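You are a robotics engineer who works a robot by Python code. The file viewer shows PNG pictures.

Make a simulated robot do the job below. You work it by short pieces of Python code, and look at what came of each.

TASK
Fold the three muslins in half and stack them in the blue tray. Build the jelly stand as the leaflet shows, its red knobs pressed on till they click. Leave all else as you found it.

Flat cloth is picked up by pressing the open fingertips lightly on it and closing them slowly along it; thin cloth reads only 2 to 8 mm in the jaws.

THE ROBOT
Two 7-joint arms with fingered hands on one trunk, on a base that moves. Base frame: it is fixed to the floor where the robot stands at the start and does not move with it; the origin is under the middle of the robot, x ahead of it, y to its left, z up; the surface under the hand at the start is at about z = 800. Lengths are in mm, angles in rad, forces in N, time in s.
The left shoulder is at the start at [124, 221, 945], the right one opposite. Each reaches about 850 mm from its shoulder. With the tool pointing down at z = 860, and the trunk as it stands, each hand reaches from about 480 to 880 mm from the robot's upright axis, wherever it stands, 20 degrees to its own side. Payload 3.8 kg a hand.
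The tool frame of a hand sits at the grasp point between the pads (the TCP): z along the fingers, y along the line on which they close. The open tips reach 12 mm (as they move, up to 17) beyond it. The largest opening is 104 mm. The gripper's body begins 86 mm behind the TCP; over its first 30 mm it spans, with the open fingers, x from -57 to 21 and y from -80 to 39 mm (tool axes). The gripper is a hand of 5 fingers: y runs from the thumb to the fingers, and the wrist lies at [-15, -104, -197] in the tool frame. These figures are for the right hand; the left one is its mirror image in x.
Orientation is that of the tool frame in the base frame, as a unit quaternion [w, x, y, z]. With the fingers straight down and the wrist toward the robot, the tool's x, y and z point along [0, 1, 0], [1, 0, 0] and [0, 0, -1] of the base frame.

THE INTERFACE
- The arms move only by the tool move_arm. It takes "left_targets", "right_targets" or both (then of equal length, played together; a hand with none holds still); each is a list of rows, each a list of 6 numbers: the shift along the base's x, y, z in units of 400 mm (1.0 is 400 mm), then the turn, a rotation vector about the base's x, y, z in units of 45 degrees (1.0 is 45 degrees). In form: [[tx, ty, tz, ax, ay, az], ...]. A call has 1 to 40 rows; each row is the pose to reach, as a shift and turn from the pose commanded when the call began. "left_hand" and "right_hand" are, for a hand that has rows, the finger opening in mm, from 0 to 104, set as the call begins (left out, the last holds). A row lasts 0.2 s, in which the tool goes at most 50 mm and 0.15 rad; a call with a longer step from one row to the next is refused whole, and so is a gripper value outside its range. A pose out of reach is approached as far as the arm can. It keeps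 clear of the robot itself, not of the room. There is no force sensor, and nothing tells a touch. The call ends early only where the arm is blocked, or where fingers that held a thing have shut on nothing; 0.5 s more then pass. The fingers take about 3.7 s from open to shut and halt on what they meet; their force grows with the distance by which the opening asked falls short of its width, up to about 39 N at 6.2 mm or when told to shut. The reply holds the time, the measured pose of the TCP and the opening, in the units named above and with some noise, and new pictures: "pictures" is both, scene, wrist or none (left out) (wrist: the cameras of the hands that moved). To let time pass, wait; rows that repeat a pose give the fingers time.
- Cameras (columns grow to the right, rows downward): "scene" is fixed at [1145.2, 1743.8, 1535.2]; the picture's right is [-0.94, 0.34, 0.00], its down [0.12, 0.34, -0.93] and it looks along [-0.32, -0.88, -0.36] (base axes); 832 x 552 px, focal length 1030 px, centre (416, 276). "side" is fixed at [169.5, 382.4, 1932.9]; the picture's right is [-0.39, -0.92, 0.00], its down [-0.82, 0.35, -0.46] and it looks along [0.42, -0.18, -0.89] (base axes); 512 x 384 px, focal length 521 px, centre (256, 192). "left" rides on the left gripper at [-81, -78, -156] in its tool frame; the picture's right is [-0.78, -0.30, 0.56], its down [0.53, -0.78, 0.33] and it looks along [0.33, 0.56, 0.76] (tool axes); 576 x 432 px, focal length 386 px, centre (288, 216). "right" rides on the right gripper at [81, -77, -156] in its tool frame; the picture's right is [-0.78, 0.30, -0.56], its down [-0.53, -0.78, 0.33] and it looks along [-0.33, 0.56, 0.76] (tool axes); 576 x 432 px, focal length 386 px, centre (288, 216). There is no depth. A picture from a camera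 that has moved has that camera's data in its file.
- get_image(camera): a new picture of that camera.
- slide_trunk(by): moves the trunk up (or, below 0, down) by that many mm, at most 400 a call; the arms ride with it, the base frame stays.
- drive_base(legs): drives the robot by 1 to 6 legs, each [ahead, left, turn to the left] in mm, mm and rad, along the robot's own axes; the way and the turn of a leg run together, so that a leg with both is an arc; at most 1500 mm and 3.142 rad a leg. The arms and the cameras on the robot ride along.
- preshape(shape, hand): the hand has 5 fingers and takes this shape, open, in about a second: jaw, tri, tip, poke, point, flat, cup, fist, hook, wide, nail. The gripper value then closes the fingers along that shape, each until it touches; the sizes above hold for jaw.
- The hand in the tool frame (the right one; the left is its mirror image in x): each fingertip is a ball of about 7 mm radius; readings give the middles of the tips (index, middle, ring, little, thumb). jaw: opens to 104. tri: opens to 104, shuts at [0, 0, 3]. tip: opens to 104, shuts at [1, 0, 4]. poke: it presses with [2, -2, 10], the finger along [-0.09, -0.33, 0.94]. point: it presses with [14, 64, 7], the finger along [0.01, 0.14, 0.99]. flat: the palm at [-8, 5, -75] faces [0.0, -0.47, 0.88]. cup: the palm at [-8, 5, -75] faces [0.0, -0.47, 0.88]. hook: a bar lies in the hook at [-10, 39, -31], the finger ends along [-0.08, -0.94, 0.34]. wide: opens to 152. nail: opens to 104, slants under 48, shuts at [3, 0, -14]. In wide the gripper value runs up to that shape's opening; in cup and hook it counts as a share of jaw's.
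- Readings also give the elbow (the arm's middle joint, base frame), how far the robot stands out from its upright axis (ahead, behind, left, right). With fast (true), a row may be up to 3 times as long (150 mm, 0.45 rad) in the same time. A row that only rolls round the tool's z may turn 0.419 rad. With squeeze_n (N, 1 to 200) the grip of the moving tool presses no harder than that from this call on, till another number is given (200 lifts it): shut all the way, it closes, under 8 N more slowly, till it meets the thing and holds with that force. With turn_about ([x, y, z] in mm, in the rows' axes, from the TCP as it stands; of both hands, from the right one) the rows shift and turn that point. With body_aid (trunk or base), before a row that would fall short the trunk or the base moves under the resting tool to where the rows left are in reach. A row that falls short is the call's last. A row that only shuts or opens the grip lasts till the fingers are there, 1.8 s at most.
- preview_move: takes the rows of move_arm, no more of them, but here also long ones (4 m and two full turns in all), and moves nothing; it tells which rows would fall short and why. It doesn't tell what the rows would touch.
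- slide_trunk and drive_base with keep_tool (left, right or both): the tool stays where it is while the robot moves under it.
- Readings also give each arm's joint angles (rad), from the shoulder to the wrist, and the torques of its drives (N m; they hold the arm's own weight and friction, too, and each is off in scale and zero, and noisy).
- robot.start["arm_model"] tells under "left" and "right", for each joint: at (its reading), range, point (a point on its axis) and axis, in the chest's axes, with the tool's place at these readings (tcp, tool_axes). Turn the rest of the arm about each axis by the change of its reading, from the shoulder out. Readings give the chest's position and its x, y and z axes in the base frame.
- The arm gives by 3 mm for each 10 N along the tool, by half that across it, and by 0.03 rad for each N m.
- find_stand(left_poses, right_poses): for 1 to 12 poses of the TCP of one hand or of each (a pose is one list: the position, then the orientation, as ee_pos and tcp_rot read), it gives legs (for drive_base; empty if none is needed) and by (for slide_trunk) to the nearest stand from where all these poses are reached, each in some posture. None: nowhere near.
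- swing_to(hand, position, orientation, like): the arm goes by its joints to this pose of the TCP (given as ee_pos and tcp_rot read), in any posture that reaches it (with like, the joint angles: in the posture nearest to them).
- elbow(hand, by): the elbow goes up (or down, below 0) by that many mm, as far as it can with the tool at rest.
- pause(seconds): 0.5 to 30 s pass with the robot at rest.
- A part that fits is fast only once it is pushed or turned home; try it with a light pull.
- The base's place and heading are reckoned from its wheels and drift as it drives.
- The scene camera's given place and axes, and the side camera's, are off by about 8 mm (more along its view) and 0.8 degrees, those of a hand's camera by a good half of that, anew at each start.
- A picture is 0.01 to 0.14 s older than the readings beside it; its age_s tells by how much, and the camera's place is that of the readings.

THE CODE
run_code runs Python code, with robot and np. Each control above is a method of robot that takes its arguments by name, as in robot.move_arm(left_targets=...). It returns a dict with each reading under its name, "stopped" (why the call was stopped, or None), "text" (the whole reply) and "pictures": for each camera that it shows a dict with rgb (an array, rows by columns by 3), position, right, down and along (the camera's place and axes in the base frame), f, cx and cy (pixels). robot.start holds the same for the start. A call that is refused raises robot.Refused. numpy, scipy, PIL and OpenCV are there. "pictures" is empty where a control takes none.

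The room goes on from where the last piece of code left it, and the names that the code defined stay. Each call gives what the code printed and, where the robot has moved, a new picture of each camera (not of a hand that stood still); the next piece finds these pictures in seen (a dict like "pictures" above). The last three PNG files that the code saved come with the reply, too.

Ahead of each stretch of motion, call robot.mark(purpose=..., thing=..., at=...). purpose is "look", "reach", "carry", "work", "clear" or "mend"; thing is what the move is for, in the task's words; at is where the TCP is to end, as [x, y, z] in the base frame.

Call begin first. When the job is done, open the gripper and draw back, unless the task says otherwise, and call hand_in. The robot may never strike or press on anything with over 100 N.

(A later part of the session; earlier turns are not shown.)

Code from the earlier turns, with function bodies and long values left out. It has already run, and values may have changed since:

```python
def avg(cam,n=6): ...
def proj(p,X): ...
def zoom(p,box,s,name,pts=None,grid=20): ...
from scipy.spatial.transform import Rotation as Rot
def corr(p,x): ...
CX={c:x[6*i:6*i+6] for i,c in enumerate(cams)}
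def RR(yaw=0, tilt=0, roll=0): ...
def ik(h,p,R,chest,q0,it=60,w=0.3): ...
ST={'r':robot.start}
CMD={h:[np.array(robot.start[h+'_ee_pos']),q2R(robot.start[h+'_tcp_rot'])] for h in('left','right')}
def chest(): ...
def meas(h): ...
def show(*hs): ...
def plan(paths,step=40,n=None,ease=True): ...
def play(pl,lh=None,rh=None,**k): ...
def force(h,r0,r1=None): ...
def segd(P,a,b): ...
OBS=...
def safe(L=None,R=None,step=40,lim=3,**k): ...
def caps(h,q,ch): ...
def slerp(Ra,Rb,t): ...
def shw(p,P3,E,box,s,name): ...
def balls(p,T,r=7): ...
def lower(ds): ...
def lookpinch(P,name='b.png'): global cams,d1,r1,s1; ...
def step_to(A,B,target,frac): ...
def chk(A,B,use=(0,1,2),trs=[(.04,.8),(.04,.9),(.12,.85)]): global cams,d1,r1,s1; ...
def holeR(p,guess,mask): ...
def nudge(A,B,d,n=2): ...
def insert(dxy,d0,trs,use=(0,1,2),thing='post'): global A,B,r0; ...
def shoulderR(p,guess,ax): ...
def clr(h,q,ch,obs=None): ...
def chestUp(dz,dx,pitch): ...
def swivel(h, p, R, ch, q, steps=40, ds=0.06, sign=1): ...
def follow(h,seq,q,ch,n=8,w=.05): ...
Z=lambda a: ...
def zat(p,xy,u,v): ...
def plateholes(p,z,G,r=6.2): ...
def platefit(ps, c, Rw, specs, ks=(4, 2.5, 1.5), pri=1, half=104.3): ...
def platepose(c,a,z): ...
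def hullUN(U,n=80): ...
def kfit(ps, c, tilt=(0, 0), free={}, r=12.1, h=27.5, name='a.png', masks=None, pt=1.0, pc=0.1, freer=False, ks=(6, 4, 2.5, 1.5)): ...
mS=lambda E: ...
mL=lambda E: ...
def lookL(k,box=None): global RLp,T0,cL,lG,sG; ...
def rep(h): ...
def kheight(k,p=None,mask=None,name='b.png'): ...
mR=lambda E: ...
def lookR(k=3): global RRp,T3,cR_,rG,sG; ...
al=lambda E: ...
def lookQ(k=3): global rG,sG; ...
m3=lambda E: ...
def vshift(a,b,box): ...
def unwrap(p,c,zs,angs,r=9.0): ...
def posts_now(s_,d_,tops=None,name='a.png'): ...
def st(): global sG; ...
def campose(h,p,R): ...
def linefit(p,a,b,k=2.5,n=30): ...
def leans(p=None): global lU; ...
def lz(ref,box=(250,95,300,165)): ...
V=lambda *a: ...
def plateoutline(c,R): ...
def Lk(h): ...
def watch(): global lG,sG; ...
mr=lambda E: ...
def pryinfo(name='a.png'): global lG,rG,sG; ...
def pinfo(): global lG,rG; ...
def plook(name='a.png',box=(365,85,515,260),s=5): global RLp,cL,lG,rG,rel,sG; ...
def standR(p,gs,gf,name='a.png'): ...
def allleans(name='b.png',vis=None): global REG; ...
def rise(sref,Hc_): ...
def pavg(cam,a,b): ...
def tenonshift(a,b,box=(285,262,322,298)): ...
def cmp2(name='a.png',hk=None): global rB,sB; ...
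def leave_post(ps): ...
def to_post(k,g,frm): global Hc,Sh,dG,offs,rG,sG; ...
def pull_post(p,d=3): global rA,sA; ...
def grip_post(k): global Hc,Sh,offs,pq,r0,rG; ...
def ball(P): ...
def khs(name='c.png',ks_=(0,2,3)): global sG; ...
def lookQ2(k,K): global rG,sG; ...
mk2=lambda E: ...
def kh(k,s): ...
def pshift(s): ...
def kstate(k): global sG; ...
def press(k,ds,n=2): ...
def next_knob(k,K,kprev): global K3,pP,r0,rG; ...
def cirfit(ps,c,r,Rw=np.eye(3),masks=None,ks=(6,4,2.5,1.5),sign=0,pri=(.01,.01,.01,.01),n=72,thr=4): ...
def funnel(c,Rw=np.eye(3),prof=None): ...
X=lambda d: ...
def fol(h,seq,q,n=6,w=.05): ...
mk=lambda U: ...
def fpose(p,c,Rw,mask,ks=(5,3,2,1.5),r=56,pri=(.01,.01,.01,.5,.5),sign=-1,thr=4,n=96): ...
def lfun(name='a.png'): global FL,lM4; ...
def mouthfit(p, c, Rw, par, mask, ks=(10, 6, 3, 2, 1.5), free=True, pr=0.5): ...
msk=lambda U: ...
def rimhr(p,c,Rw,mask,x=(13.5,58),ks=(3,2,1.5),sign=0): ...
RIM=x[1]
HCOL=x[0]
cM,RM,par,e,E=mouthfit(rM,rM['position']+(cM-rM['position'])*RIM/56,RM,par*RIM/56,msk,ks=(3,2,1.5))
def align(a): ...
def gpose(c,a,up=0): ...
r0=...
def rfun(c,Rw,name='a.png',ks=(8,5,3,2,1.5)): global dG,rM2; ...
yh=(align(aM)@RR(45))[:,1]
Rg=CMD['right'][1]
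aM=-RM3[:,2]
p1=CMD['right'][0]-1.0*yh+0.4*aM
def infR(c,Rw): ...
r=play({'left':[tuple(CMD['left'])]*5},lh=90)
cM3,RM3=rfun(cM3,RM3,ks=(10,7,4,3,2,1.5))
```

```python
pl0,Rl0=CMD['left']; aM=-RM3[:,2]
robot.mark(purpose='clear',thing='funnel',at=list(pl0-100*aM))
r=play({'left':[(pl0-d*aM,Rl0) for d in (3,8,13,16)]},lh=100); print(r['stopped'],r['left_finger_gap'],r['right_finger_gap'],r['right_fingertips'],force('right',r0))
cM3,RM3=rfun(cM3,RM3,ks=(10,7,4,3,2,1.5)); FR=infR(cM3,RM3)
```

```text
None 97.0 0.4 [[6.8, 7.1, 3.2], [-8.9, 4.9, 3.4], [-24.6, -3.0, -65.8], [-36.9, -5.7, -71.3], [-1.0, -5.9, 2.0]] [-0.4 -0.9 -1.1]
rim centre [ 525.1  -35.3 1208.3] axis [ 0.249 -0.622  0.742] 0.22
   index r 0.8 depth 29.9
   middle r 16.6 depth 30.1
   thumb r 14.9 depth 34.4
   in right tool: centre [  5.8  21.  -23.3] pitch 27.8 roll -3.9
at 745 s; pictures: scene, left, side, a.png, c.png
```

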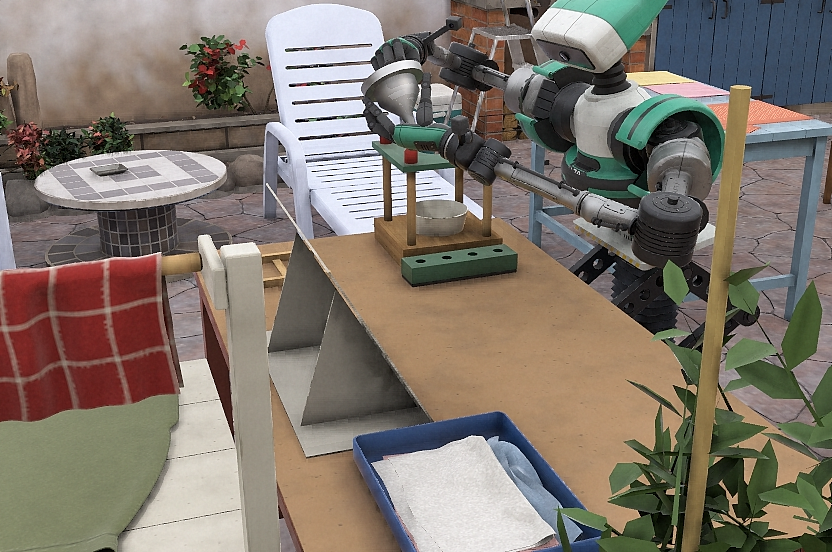

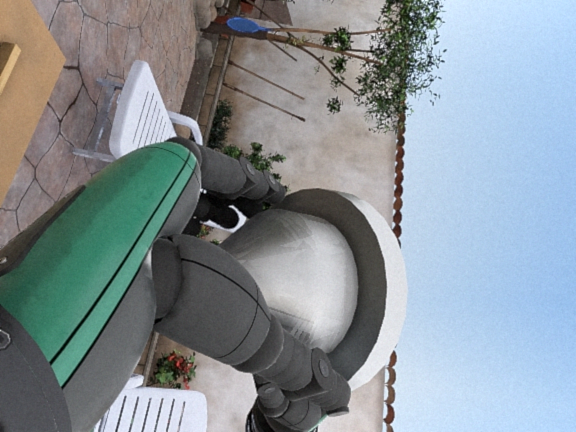

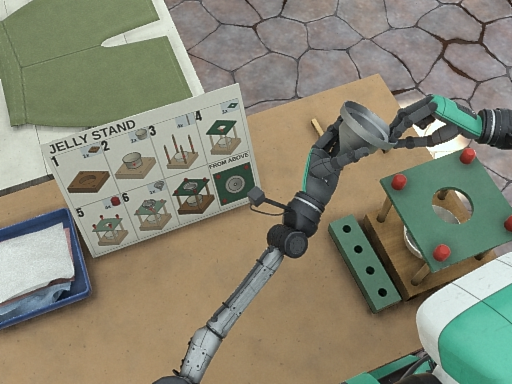

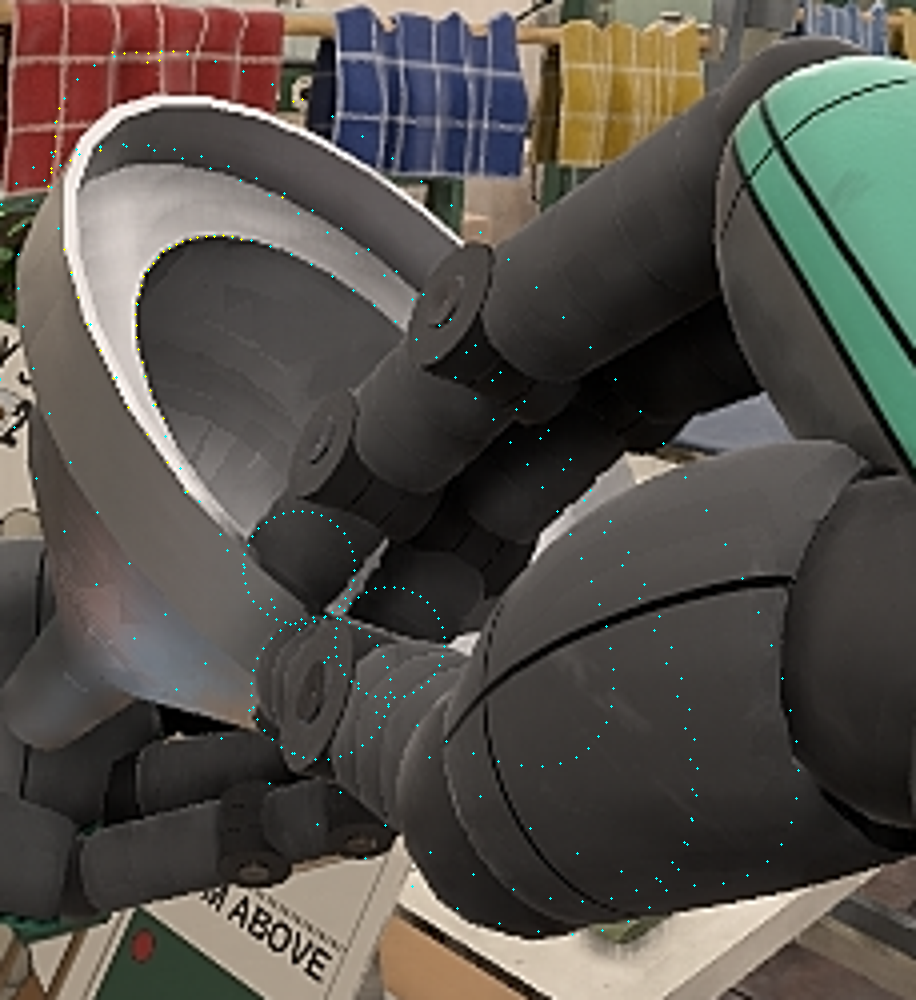

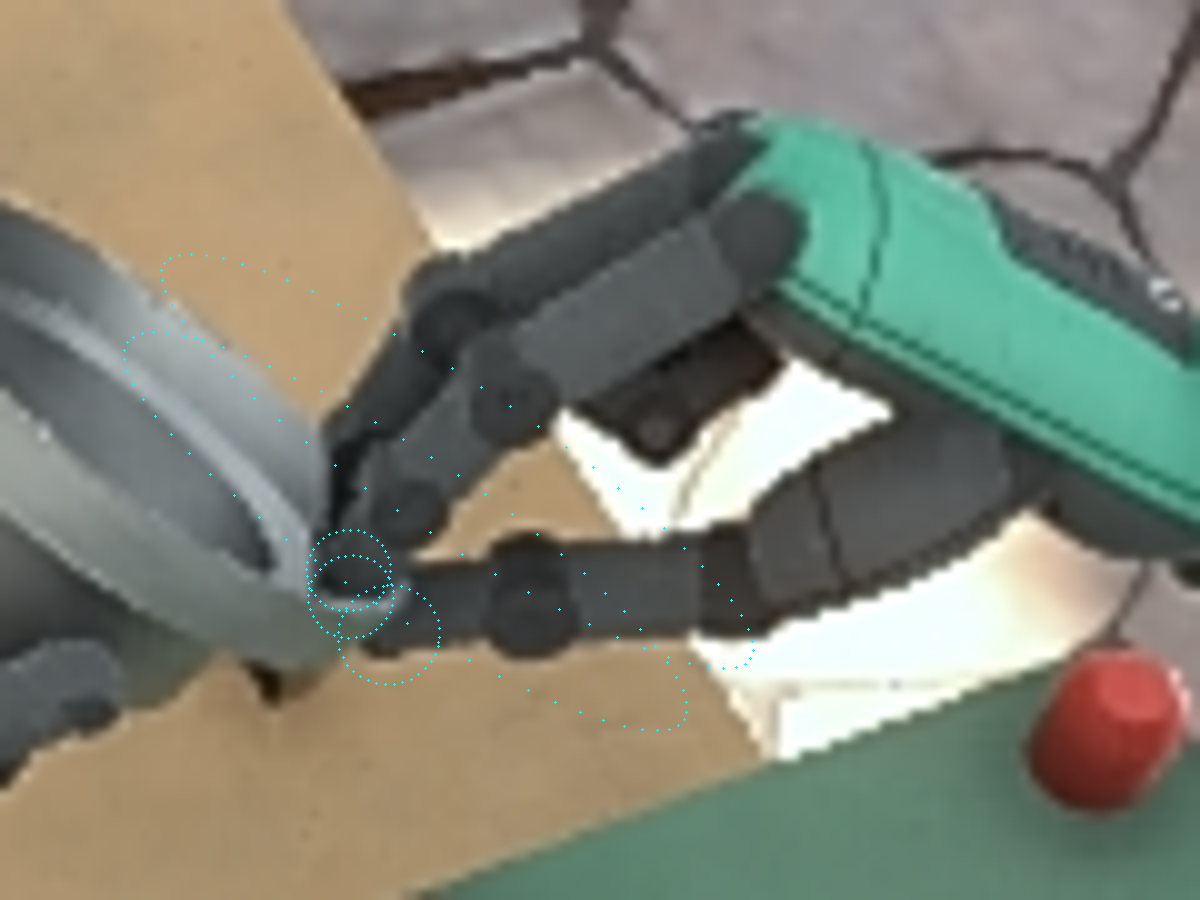

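```python
p0,R=meas('right')
best=None
for pit in (24,28,32,36):
    Rt=Rot.from_euler('x',pit-14.5,degrees=True).as_matrix(); piv=V(0,0,2)
    a0=V(0,np.sin(np.radians(14.5)),-np.cos(np.radians(14.5))); a1=Rt@a0; c1=piv+Rt@(V(.1,54.6,13.4)-piv)
    c_=p0+R@c1; Rw_=align(R@a1)@np.diag([1,-1,-1.])
    ut=proj(rM2,np.array(ST['r']['right_fingertips'])@R.T+p0); m=lambda U:~(((U[:,0]>ut[0,0]-18)&(U[:,1]>150)&(U[:,0]+U[:,1]>455))|((U[:,0]>ut[4,0]-25)&(U[:,1]>ut[4,1]-24)))
    c2,R2,pa,e,E=mouthfit(rM2,c_,Rw_,par,m,ks=(4,3,2,1.5),free=False); print(pit,e,len(E)); infR(c2,R2)
    if best is None or len(E)>best[0]: best=(len(E),c2,R2)
cM3,RM3=rfun(best[1],best[2],ks=(3,2,1.5)); FR=infR(cM3,RM3)
pl,Rl=meas('left'); print('in left tool: rim',(Rl.T@(cM3-pl)).round(1),'axis',(Rl.T@-RM3[:,2]).round(3),'spout tip',(Rl.T@(cM3+98.5*RM3[:,2]-pl)).round(1)); print(ST['r']['left_fingertips'])
sG=corr(avg('scene',10),CX['scene']); zoom(sG,(345,20,475,165),7,'b.png',grid=0)
```

```text
24 0.18 87
   in right tool: centre [-3.9 50.9 23.2] pitch 20.9 roll -0.8
28 0.31 42
   in right tool: centre [ 2.4 60.7 27.9] pitch 35.7 roll 10.4
32 0.2 35
   in right tool: centre [ 2.8 50.9 15.7] pitch 38.7 roll 11.7
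36 0.14 19
   in right tool: centre [-1.1 54.  40. ] pitch 36.5 roll 2.2
rim centre [ 560.1    6.2 1198.9] axis [ 0.167 -0.649  0.742] 0.14
   index r 49.7 depth 1.8
   middle r 50.4 depth 2.6
   thumb r 60.8 depth 5.7
   in right tool: centre [-4.8 52.  21.1] pitch 23.6 roll -1.0
in left tool: rim [-3.7 -0.9 29.3] axis [-0.212  0.061  0.975] spout tip [ 17.2  -6.9 -66.8]
[[-5.6, 56.0, 4.3], [11.5, 57.4, 3.2], [26.2, 56.5, 0.0], [43.4, 54.3, -17.7], [-0.2, -56.8, 1.7]]
at 745 s; pictures: a.png, c.png, b.png
```

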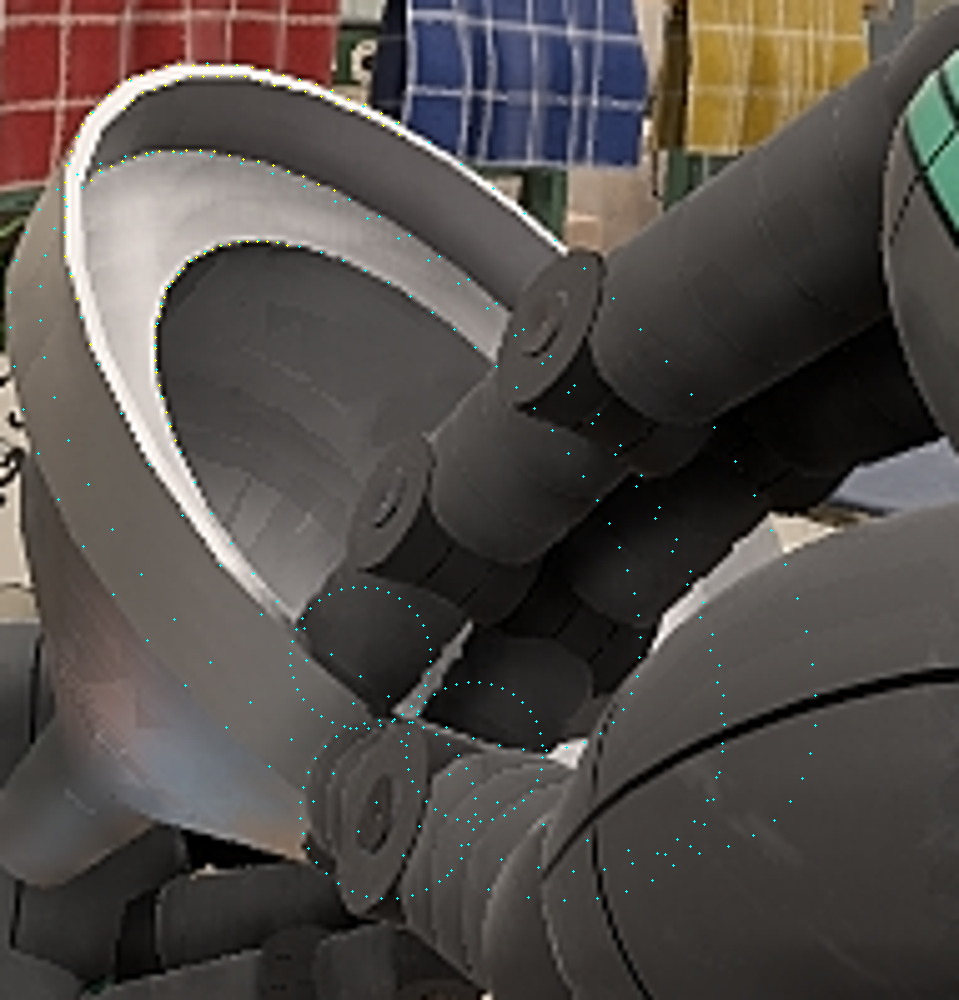

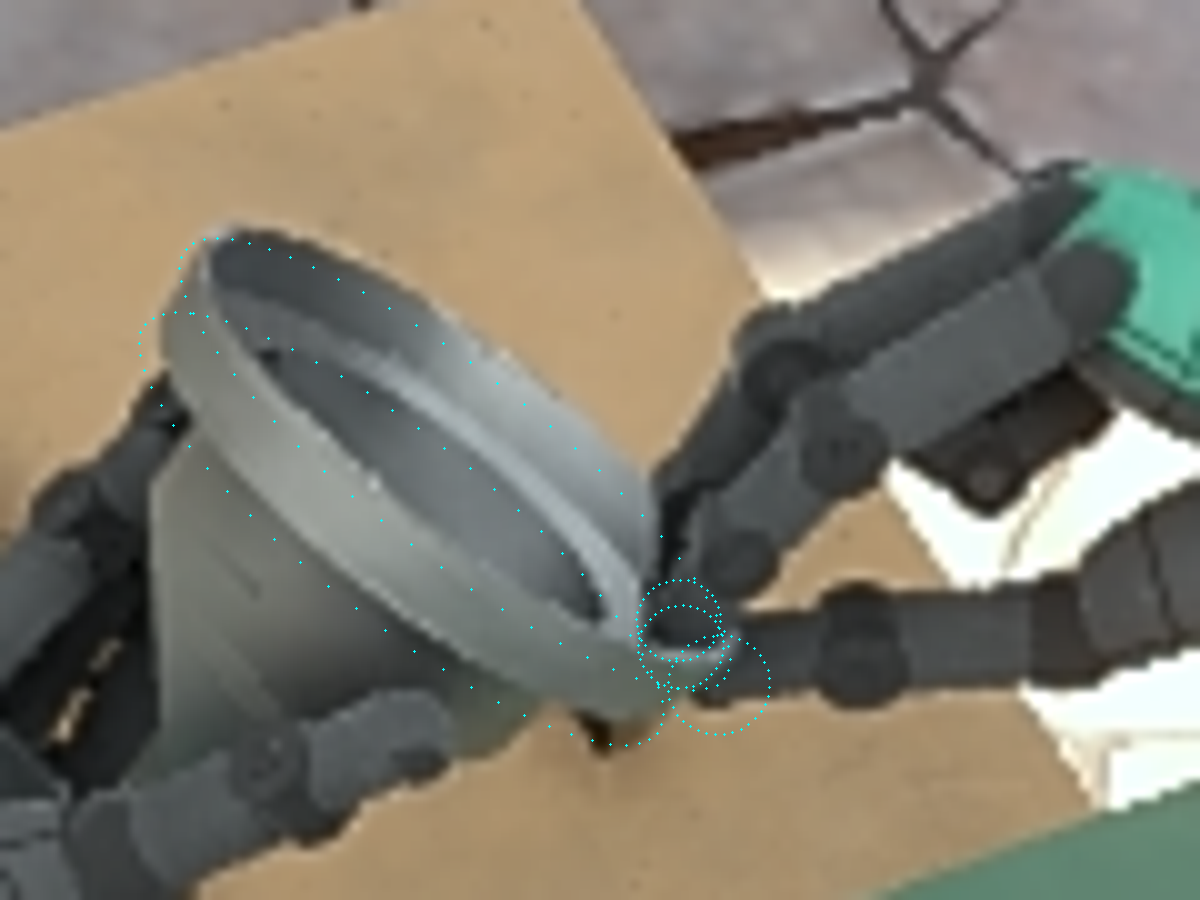

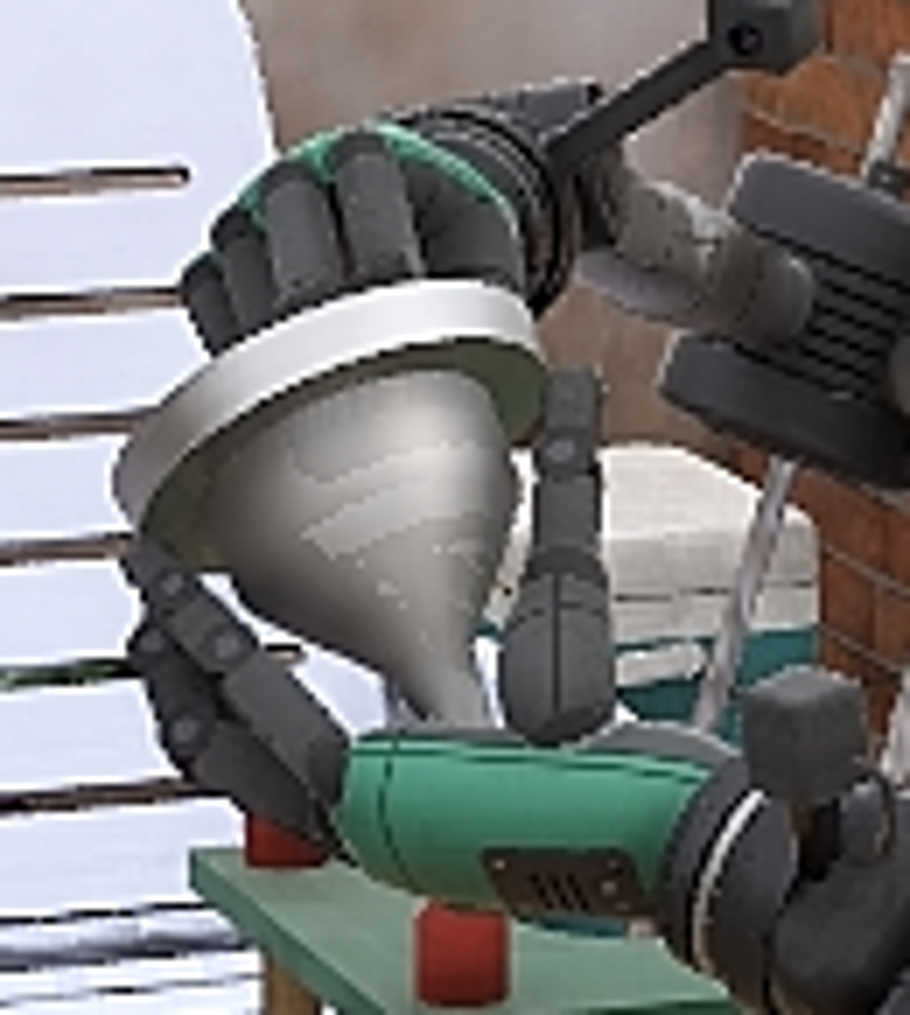

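```python
robot.mark(purpose='carry',thing='funnel',at=[415,-195,1030])
r=play({'right':[tuple(CMD['right'])]*4},rh=0,squeeze_n=36); print(r['stopped'],r['left_finger_gap'],r['right_finger_gap'],r['right_fingertips'],force('right',r0),force('left',r0))
cM3,RM3=rfun(cM3,RM3,ks=(6,4,3,2,1.5)); FR=infR(cM3,RM3)
sG=corr(avg('scene',10),CX['scene']); zoom(sG,(345,20,475,165),7,'b.png',grid=0)
```

```text
None 96.4 0.0 [[9.9, 6.2, 3.8], [-8.4, 4.4, 3.2], [-24.6, -3.0, -65.8], [-36.9, -5.7, -71.3], [0.1, -4.7, 2.1]] [-0.5 -1.  -0.9] [ 0.8 -0.9  1.7]
rim centre [ 559.     8.6 1199.6] axis [ 0.176 -0.628  0.758] 0.14
   index r 51.3 depth 2.6
   middle r 52.0 depth 2.8
   thumb r 60.5 depth 5.6
   in right tool: centre [-2.5 52.4 22.5] pitch 25.0 roll -0.2
at 746 s; pictures: scene, side, a.png, c.png, b.png
```

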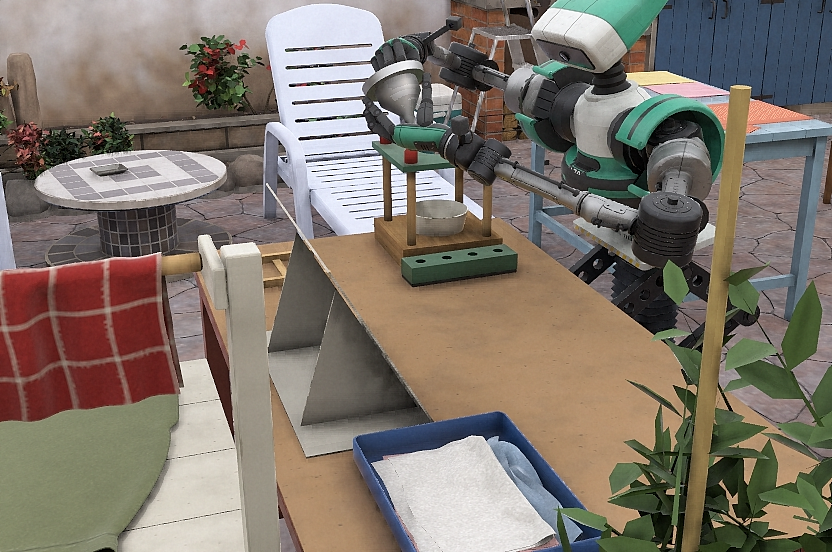

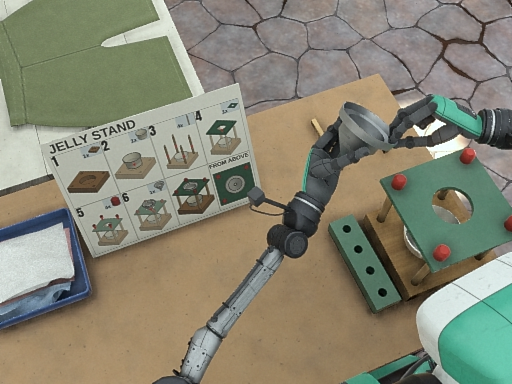

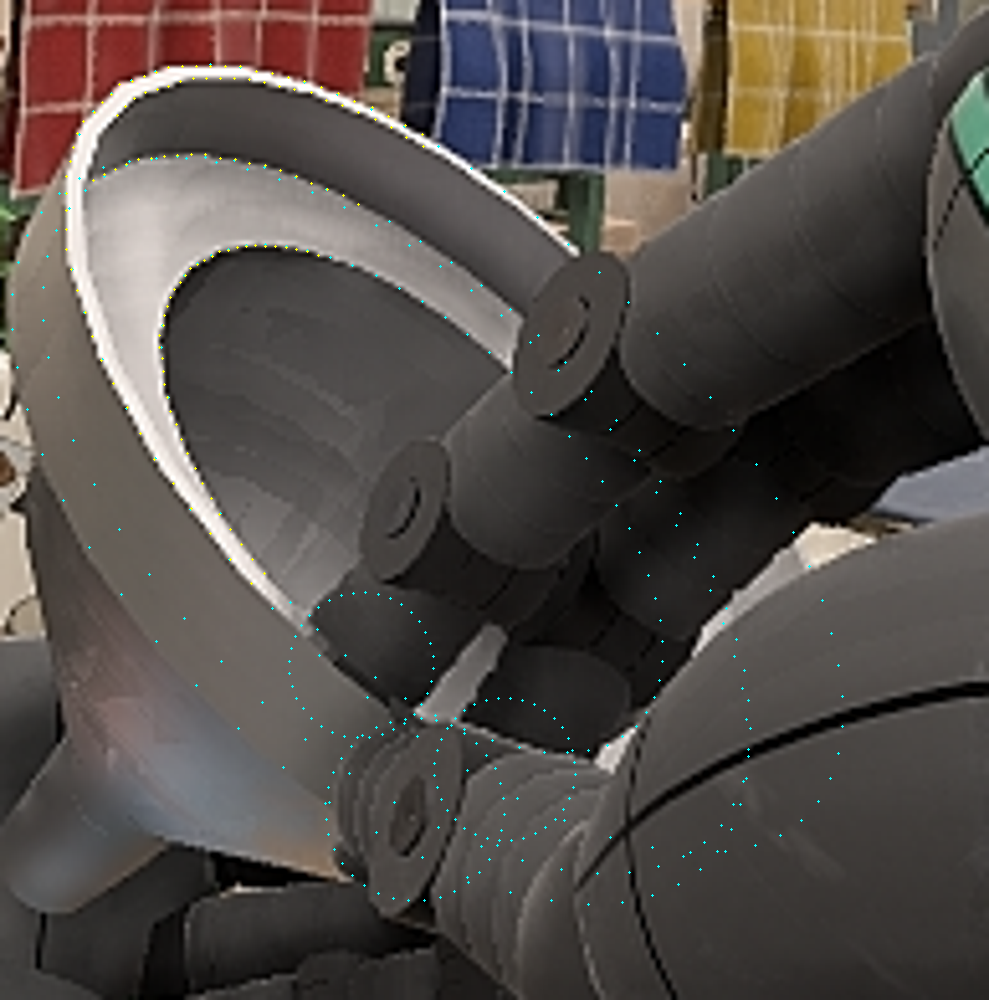

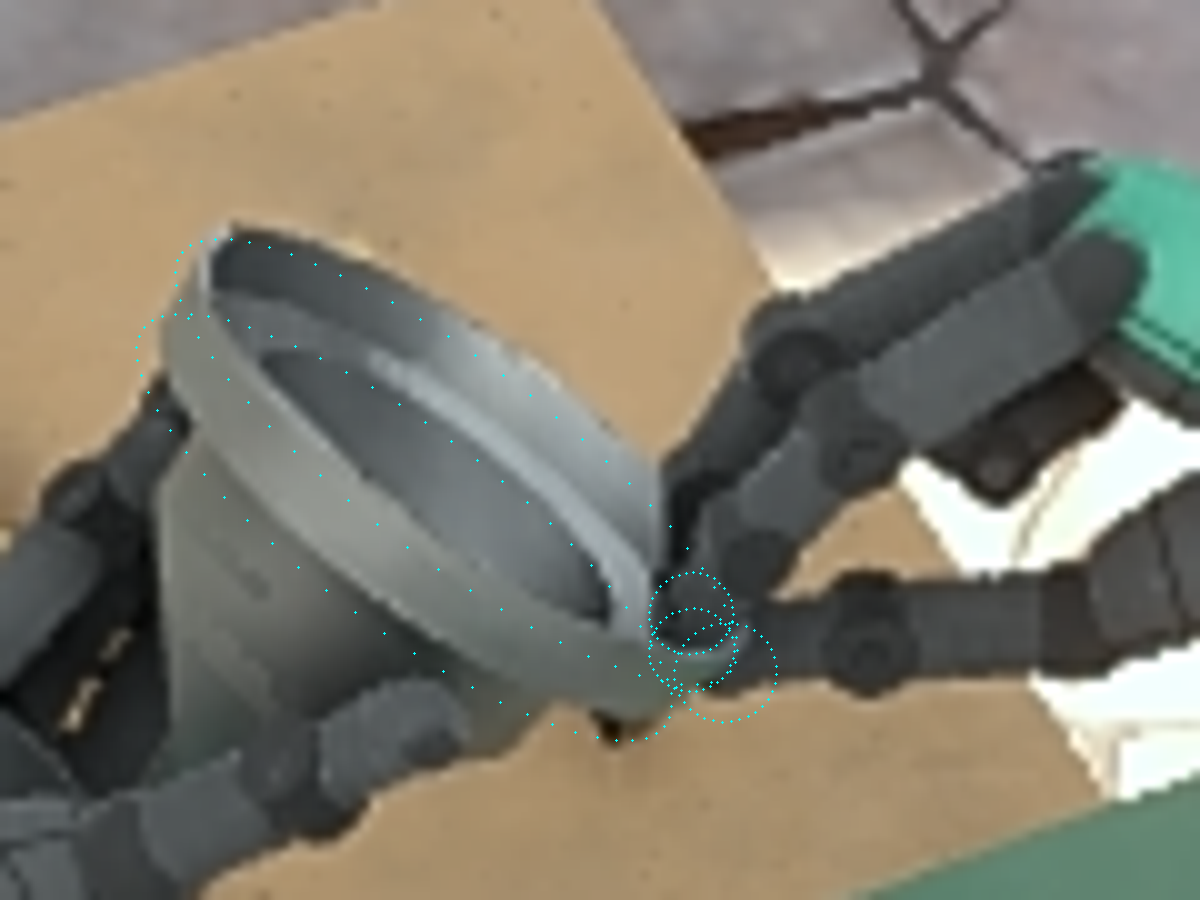

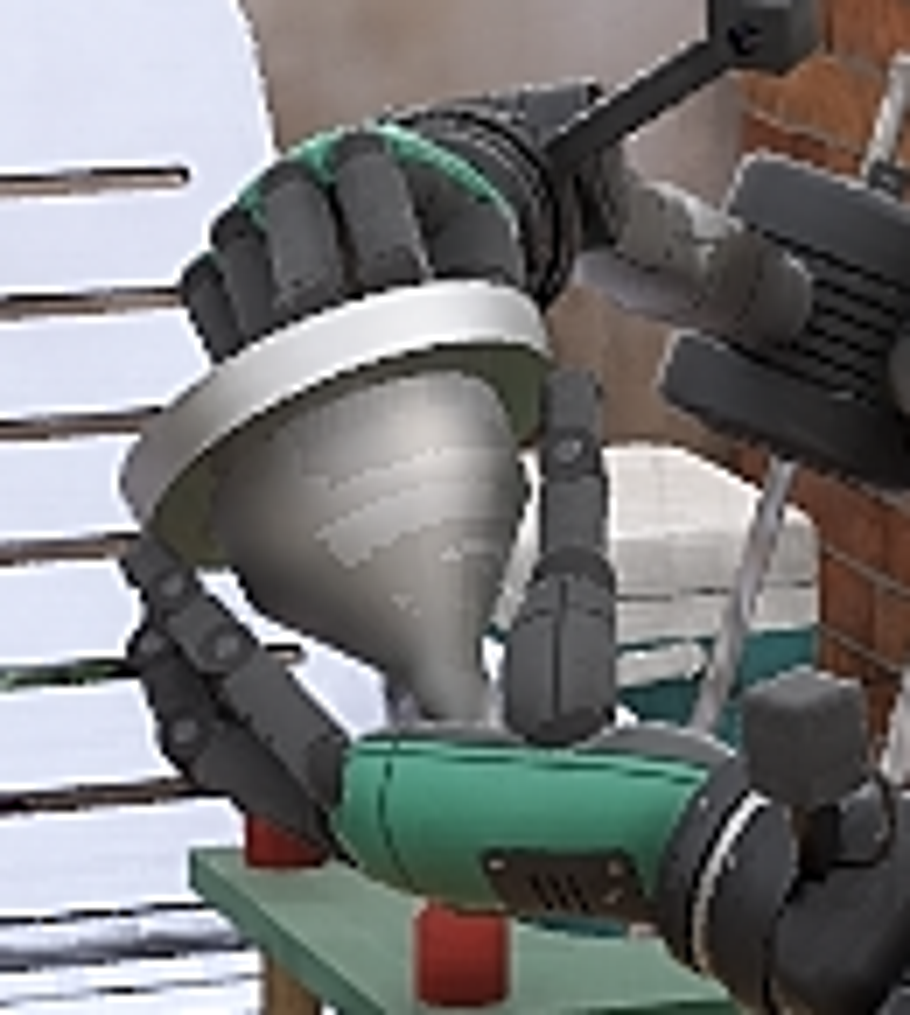

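```python
lM4=corr(avg('left',10),CX['left']); pl,Rl=meas('left')
c0=cM3+HCOL*RM3[:,2]+V(-.7,-8.6,-2.3)
cL,RL_,e,E=fpose(lM4,c0,RM3,lambda U:(U[:,0]>296)&((U[:,0]>352)|(U[:,1]<300)),sign=1,ks=(12,8,5,3,2,1.5),thr=8)
print(e,len(E),'flange in left tool',(Rl.T@(cL-pl)).round(1),'mouth axis',(Rl.T@-RL_[:,2]).round(3),'world',(-RL_[:,2]).round(3))
TL=np.array(ST['r']['left_fingertips'])@Rl.T+pl
for t in TL:
    v=RL_.T@(t-cL); print('r %.1f below flange %.1f'%(np.hypot(*v[:2]),v[2]))
print('spout tip',(Rl.T@(cL+84*RL_[:,2]-pl)).round(1))
shw(lM4,funnel(cL,RL_,[(-HCOL,RIM),(0,56),(0,39.3),(26,39),(84,8.5)])+balls(lM4,TL[:3]),E,(150,140,430,420),3.6,'a.png')
```

```text
0.17 39 flange in left tool [ 5.3  0.8 20.2] mouth axis [-0.265  0.03   0.964] world [ 0.169 -0.6    0.782]
r 57.5 below flange 10.8
r 57.1 below flange 16.3
r 58.3 below flange 23.3
r 63.1 below flange 46.4
r 58.0 below flange 18.1
spout tip [ 27.6  -1.7 -60.8]
at 746 s; pictures: a.png
```

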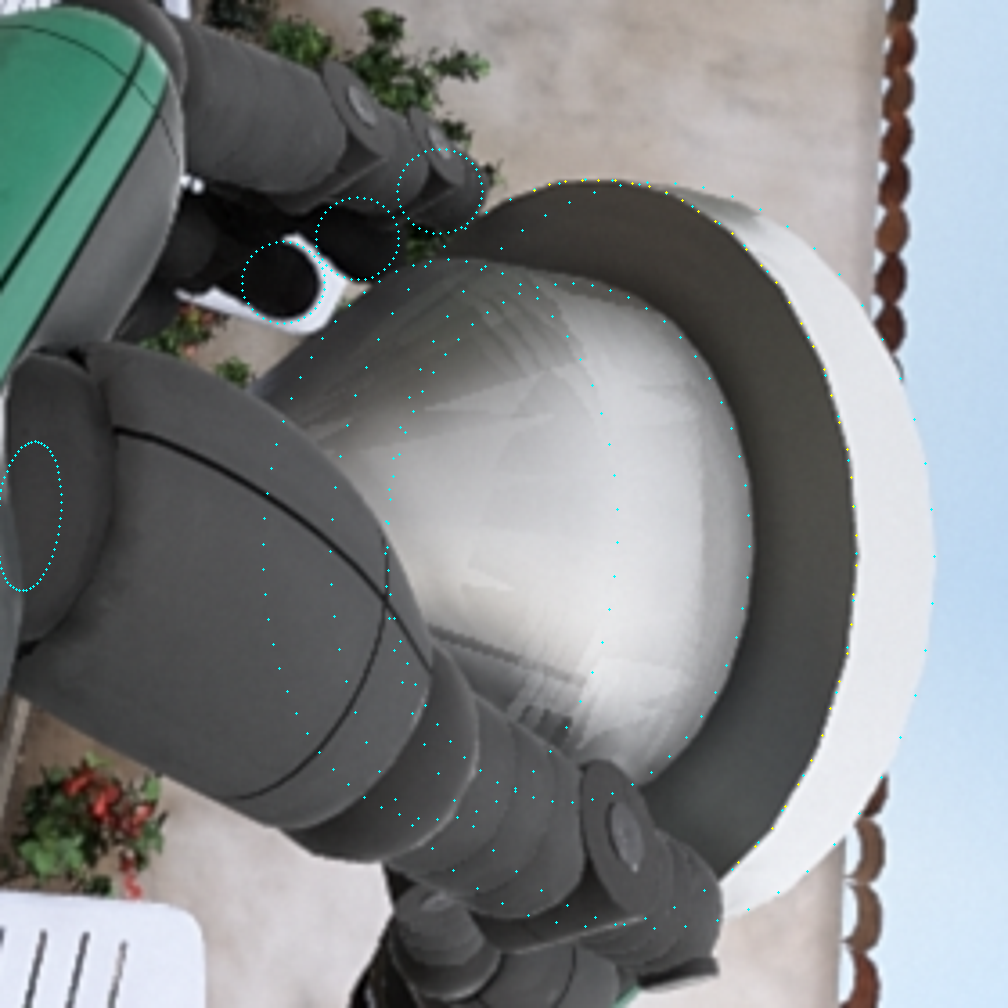

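```python
pl0,Rl0=CMD['left']; zl=Rl0[:,2]
robot.mark(purpose='clear',thing='funnel',at=list(pl0-100*zl))
r=play({'left':[(pl0-d*zl,Rl0) for d in (3,9,14)]}); print(r['stopped'],r['right_finger_gap'],r['right_fingertips'],force('right',r0))
cM3,RM3=rfun(cM3,RM3,ks=(6,4,3,2,1.5)); FR=infR(cM3,RM3)
```

```text
None 0.0 [[8.8, 5.8, 4.2], [-8.4, 4.4, 3.2], [-24.6, -3.0, -65.8], [-36.9, -5.7, -71.3], [0.1, -4.7, 2.1]] [-1.  -1.3 -1.1]
rim centre [ 558.8    8.5 1199.6] axis [ 0.177 -0.626  0.759] 0.15
   index r 51.1 depth 3.2
   middle r 52.0 depth 2.8
   thumb r 60.3 depth 5.7
   in right tool: centre [-2.3 52.3 22.5] pitch 25.1 roll -0.1
at 747 s; pictures: scene, left, side, a.png, c.png
```

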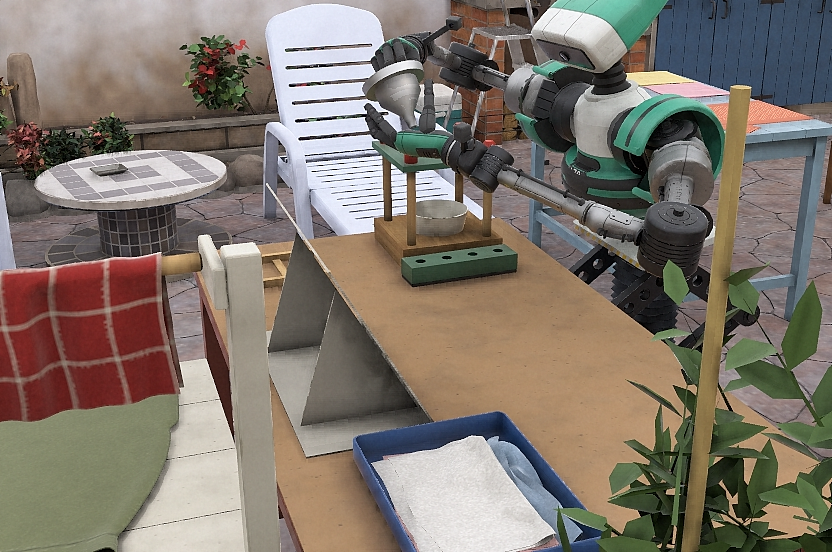

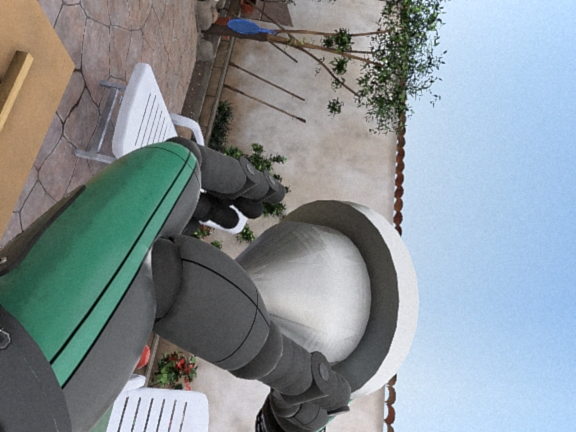

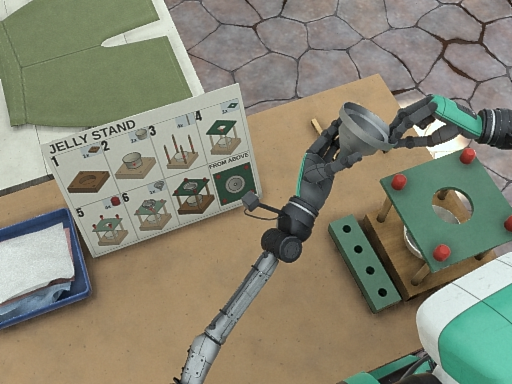

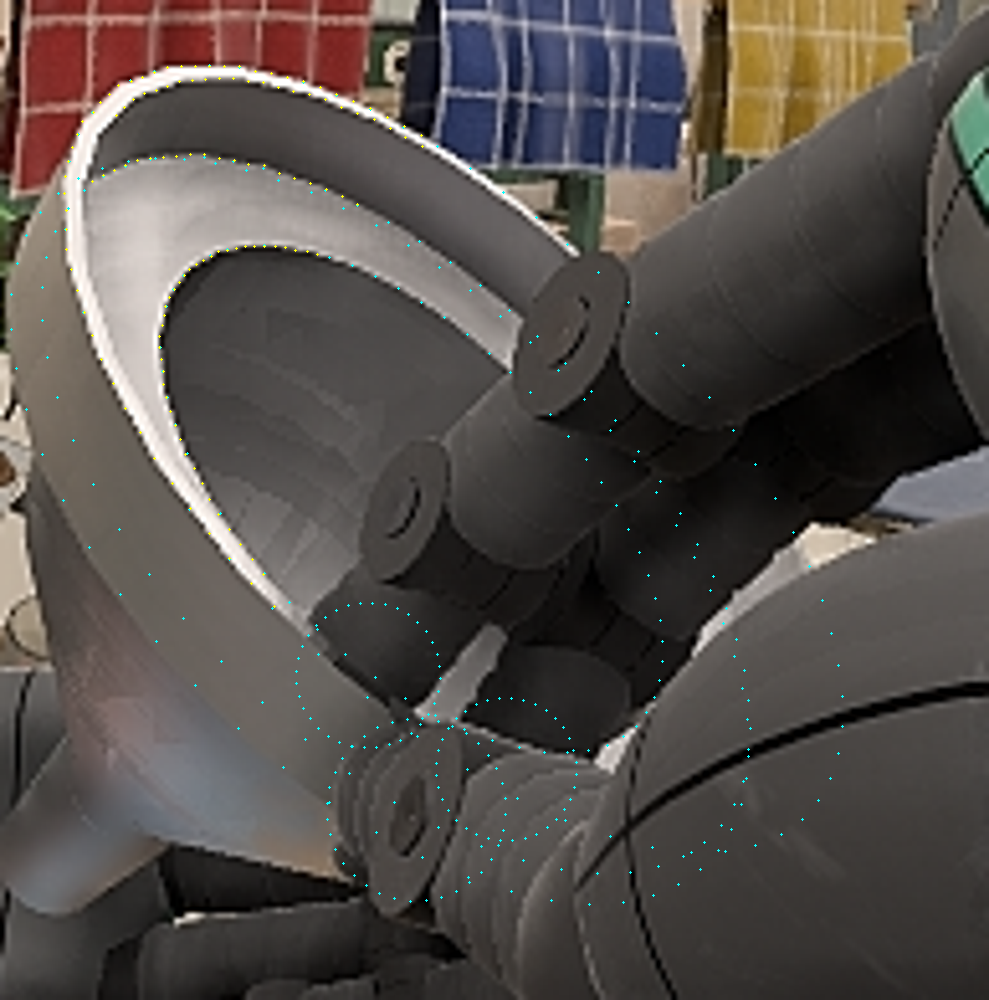

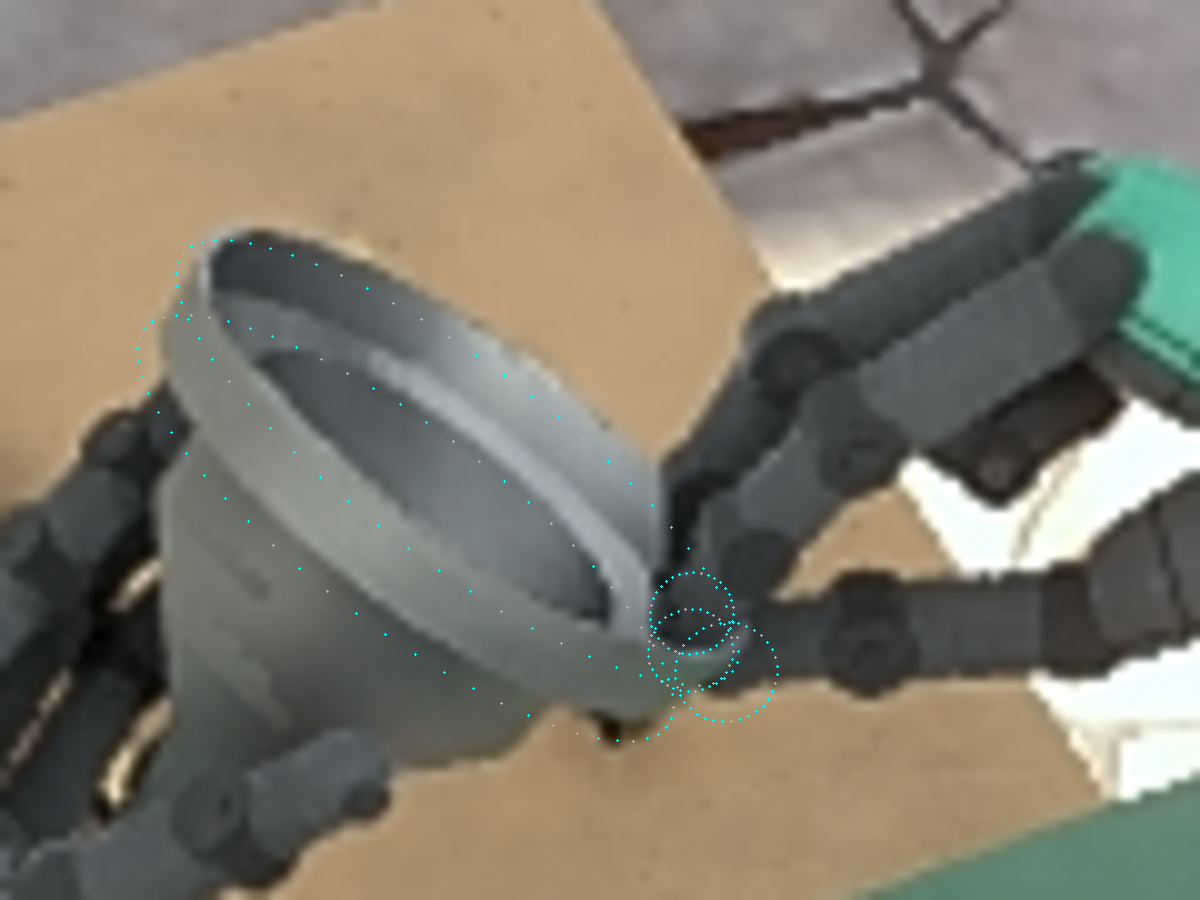

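```python
ch=chest(); qR=np.array(ST['r']['right_joint angles']); qL=np.array(ST['r']['left_joint angles'])
def tcp_for(c,R): return (np.array(c,float)-R@FR[0],R)
Rg=CMD['right'][1]; aM=-RM3[:,2]; cS=CMD['right'][0]+Rg@FR[0]; pl0,Rl0=CMD['left']; zl=Rl0[:,2]
for yaw in (60,70,80,90,100):
    Rf=RR(yaw,25.1)
    Rw=[tcp_for(cS+14*aM,Rg),tcp_for(cS+35*aM+[-14,-12,-6],slerp(Rg,Rf,.15)),tcp_for(V(478,-92,1205),slerp(Rg,Rf,.65)),tcp_for(V(419.5,-141.3,1142),Rf)]
    o=fol('right',[tuple(CMD['right'])]+Rw+[tcp_for(V(419.5,-141.3,1034),Rf)],qR); print(yaw,o[0].round(2),o[1:])
RlE=RR(-25,20)
Lw=[(pl0-42*zl,Rl0),(pl0-75*zl+[0,20,12],slerp(Rl0,RlE,.1)),(V(565,185,1110),slerp(Rl0,RlE,.55)),(V(570,215,1080),RlE)]
o=fol('left',[tuple(CMD['left'])]+Lw,qL); print(o[0].round(2),o[1:], ST['r']['left_elbow'])
```

```text
60 [ 2.06  1.98 -1.39  2.46  2.4  -0.96 -0.62] (np.float64(0.0), np.float64(0.05), array([  32., -480., 1053.]), (73, 'palm_i', 'knobs'))
70 [ 1.93  1.87 -1.33  2.33  2.55 -1.05 -0.84] (np.float64(0.0), np.float64(0.19), array([  60., -487., 1070.]), (78, 'palm_i', 'knobs'))
80 [ 1.74  1.75 -1.2   2.19  2.65 -1.16 -1.01] (np.float64(0.0), np.float64(0.21), array([  95., -492., 1082.]), (76, 'palm_o', 'knobs'))
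90 [ 1.52  1.61 -1.    2.05  2.68 -1.3  -1.12] (np.float64(0.0), np.float64(0.18), array([ 136., -492., 1082.]), (68, 'palm_o', 'knobs'))
100 [ 1.34  1.43 -0.78  1.92  2.64 -1.47 -1.15] (np.float64(0.0), np.float64(0.22), array([ 183., -486., 1061.]), (63, 'palm_o', 'knobs'))
[ 1.36  1.11 -0.54  2.13  1.29 -1.31  0.44] (np.float64(0.0), np.float64(0.35), array([ 255.,  498., 1032.]), (121, 'palm_o', 'plate')) [277.9, 479.9, 1008.2]
at 747 s; pictures: none, as the robot has not moved
```

```python
Rf=RR(90,25.1)
Rw=[tcp_for(cS+14*aM,Rg),tcp_for(cS+35*aM+[-14,-12,-6],slerp(Rg,Rf,.15)),tcp_for(V(478,-92,1205),slerp(Rg,Rf,.65)),tcp_for(V(419.5,-141.3,1142),Rf)]
ok=safe(Lw,Rw,step=30); pl=plan({'left':Lw,'right':Rw},30); q=qL; dm=[]; dk=[]
for (p,R),(p2,R2) in zip(pl['left'],pl['right']):
    q=ik('left',p,R,ch,q,it=10,w=.05)[0]; Cp=caps('left',q,ch)
    Fp=np.vstack(funnel(p2+R2@FR[0],R2@FR[1],[(0,58.4),(14.6,56),(28,39.3),(41,39),(55,25),(69,11),(98.5,8.5)]))
    dm.append(round(min(segd(Fp,a,b).min()-rad for a,b,rad in Cp.values()))); dk.append(round(np.linalg.norm(Fp[:,None]-OBS['knobs'][0][None],axis=2).min()-20))
print(len(dm),dm,dk, list(Cp))
```

```text
clear {} ikerr {'left': np.float64(0.0), 'right': np.float64(0.0)} {'left': array([ 1.35,  1.1 , -0.52,  2.13,  1.29, -1.32,  0.44]), 'right': array([ 1.42,  1.35, -0.5 ,  1.88,  2.58, -1.51, -0.73])}
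29 [48, 77, 105, 135, 161, 182, 202, 222, 241, 259, 274, 281, 288, 294, 299, 304, 308, 310, 307, 304, 300, 296, 291, 287, 282, 277, 272, 268, 266] [117, 122, 123, 122, 114, 105, 97, 90, 83, 77, 72, 68, 64, 62, 60, 60, 60, 60, 60, 61, 62, 63, 65, 68, 71, 75, 80, 80, 80] ['upper', 'elbow', 'fore1', 'fore2', 'j6', 'j7', 'palm_o', 'palm_i', 'cam', 'camarm']
at 747 s; pictures: scene, side
```

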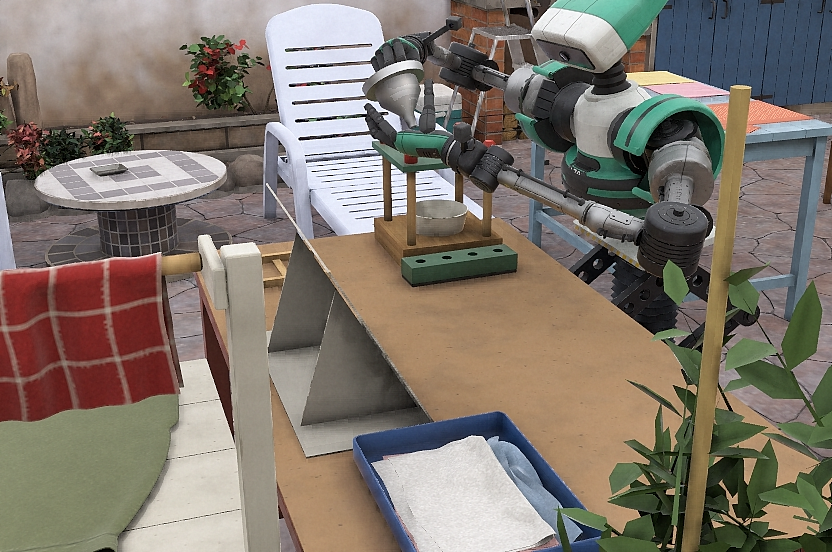

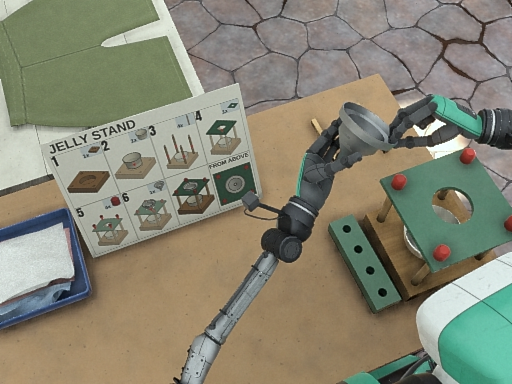

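```python
if ok:
    robot.mark(purpose='carry',thing='funnel',at=list(tcp_for(V(419.5,-141.3,1034),Rf)[0]))
    r=play(pl); r0=r; show('right'); show('left'); print(r['right_fingertips'])
    p0,R=meas('right'); cM3,RM3=rfun(p0+R@FR[0],R@FR[1],ks=(6,4,3,2,1.5)); FR=infR(cM3,RM3)
```

```text
right [ 416.6 -197.8 1140.6] ypr [90.  25.4 -0.1] gap 0.0 dev [-0.6  0.4  0.4] q [1.944, 1.447, -1.1, 1.885, 2.69, -1.452, -0.833] tq [7.8, -0.69, 6.9, -1.63, 0.94, 0.8, -0.19] elbow [178.9, -486.0, 1091.9]
base [39.7, 20.1, 0.001] chest [78.8, 21.3, 1079.4] t 753.7
left [ 569.9  214.9 1081. ] ypr [-25.1  20.2  -0.4] gap 96.4 dev [-0.1 -0.1  1. ] q [1.375, 1.129, -0.555, 2.131, 1.311, -1.288, 0.443] tq [8.71, 1.39, 10.78, -0.61, -0.41, 0.65, 0.05] elbow [251.8, 501.0, 1035.0]
base [39.7, 20.1, 0.001] chest [78.8, 21.3, 1079.4] t 753.7
[[7.6, 5.9, 4.0], [-7.5, 5.5, 2.7], [-24.6, -3.0, -65.8], [-36.9, -5.7, -71.3], [-0.3, -6.1, 1.7]]
rim centre [ 419.3 -140.7 1141.8] axis [ 0.011 -0.002  1.   ] 0.14
   index r 51.1 depth 2.3
   middle r 51.2 depth 1.1
   thumb r 61.9 depth 5.3
   in right tool: centre [-2.7 52.1 23.4] pitch 25.3 roll -0.8
at 754 s; pictures: scene, right, left, side, a.png, c.png
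```

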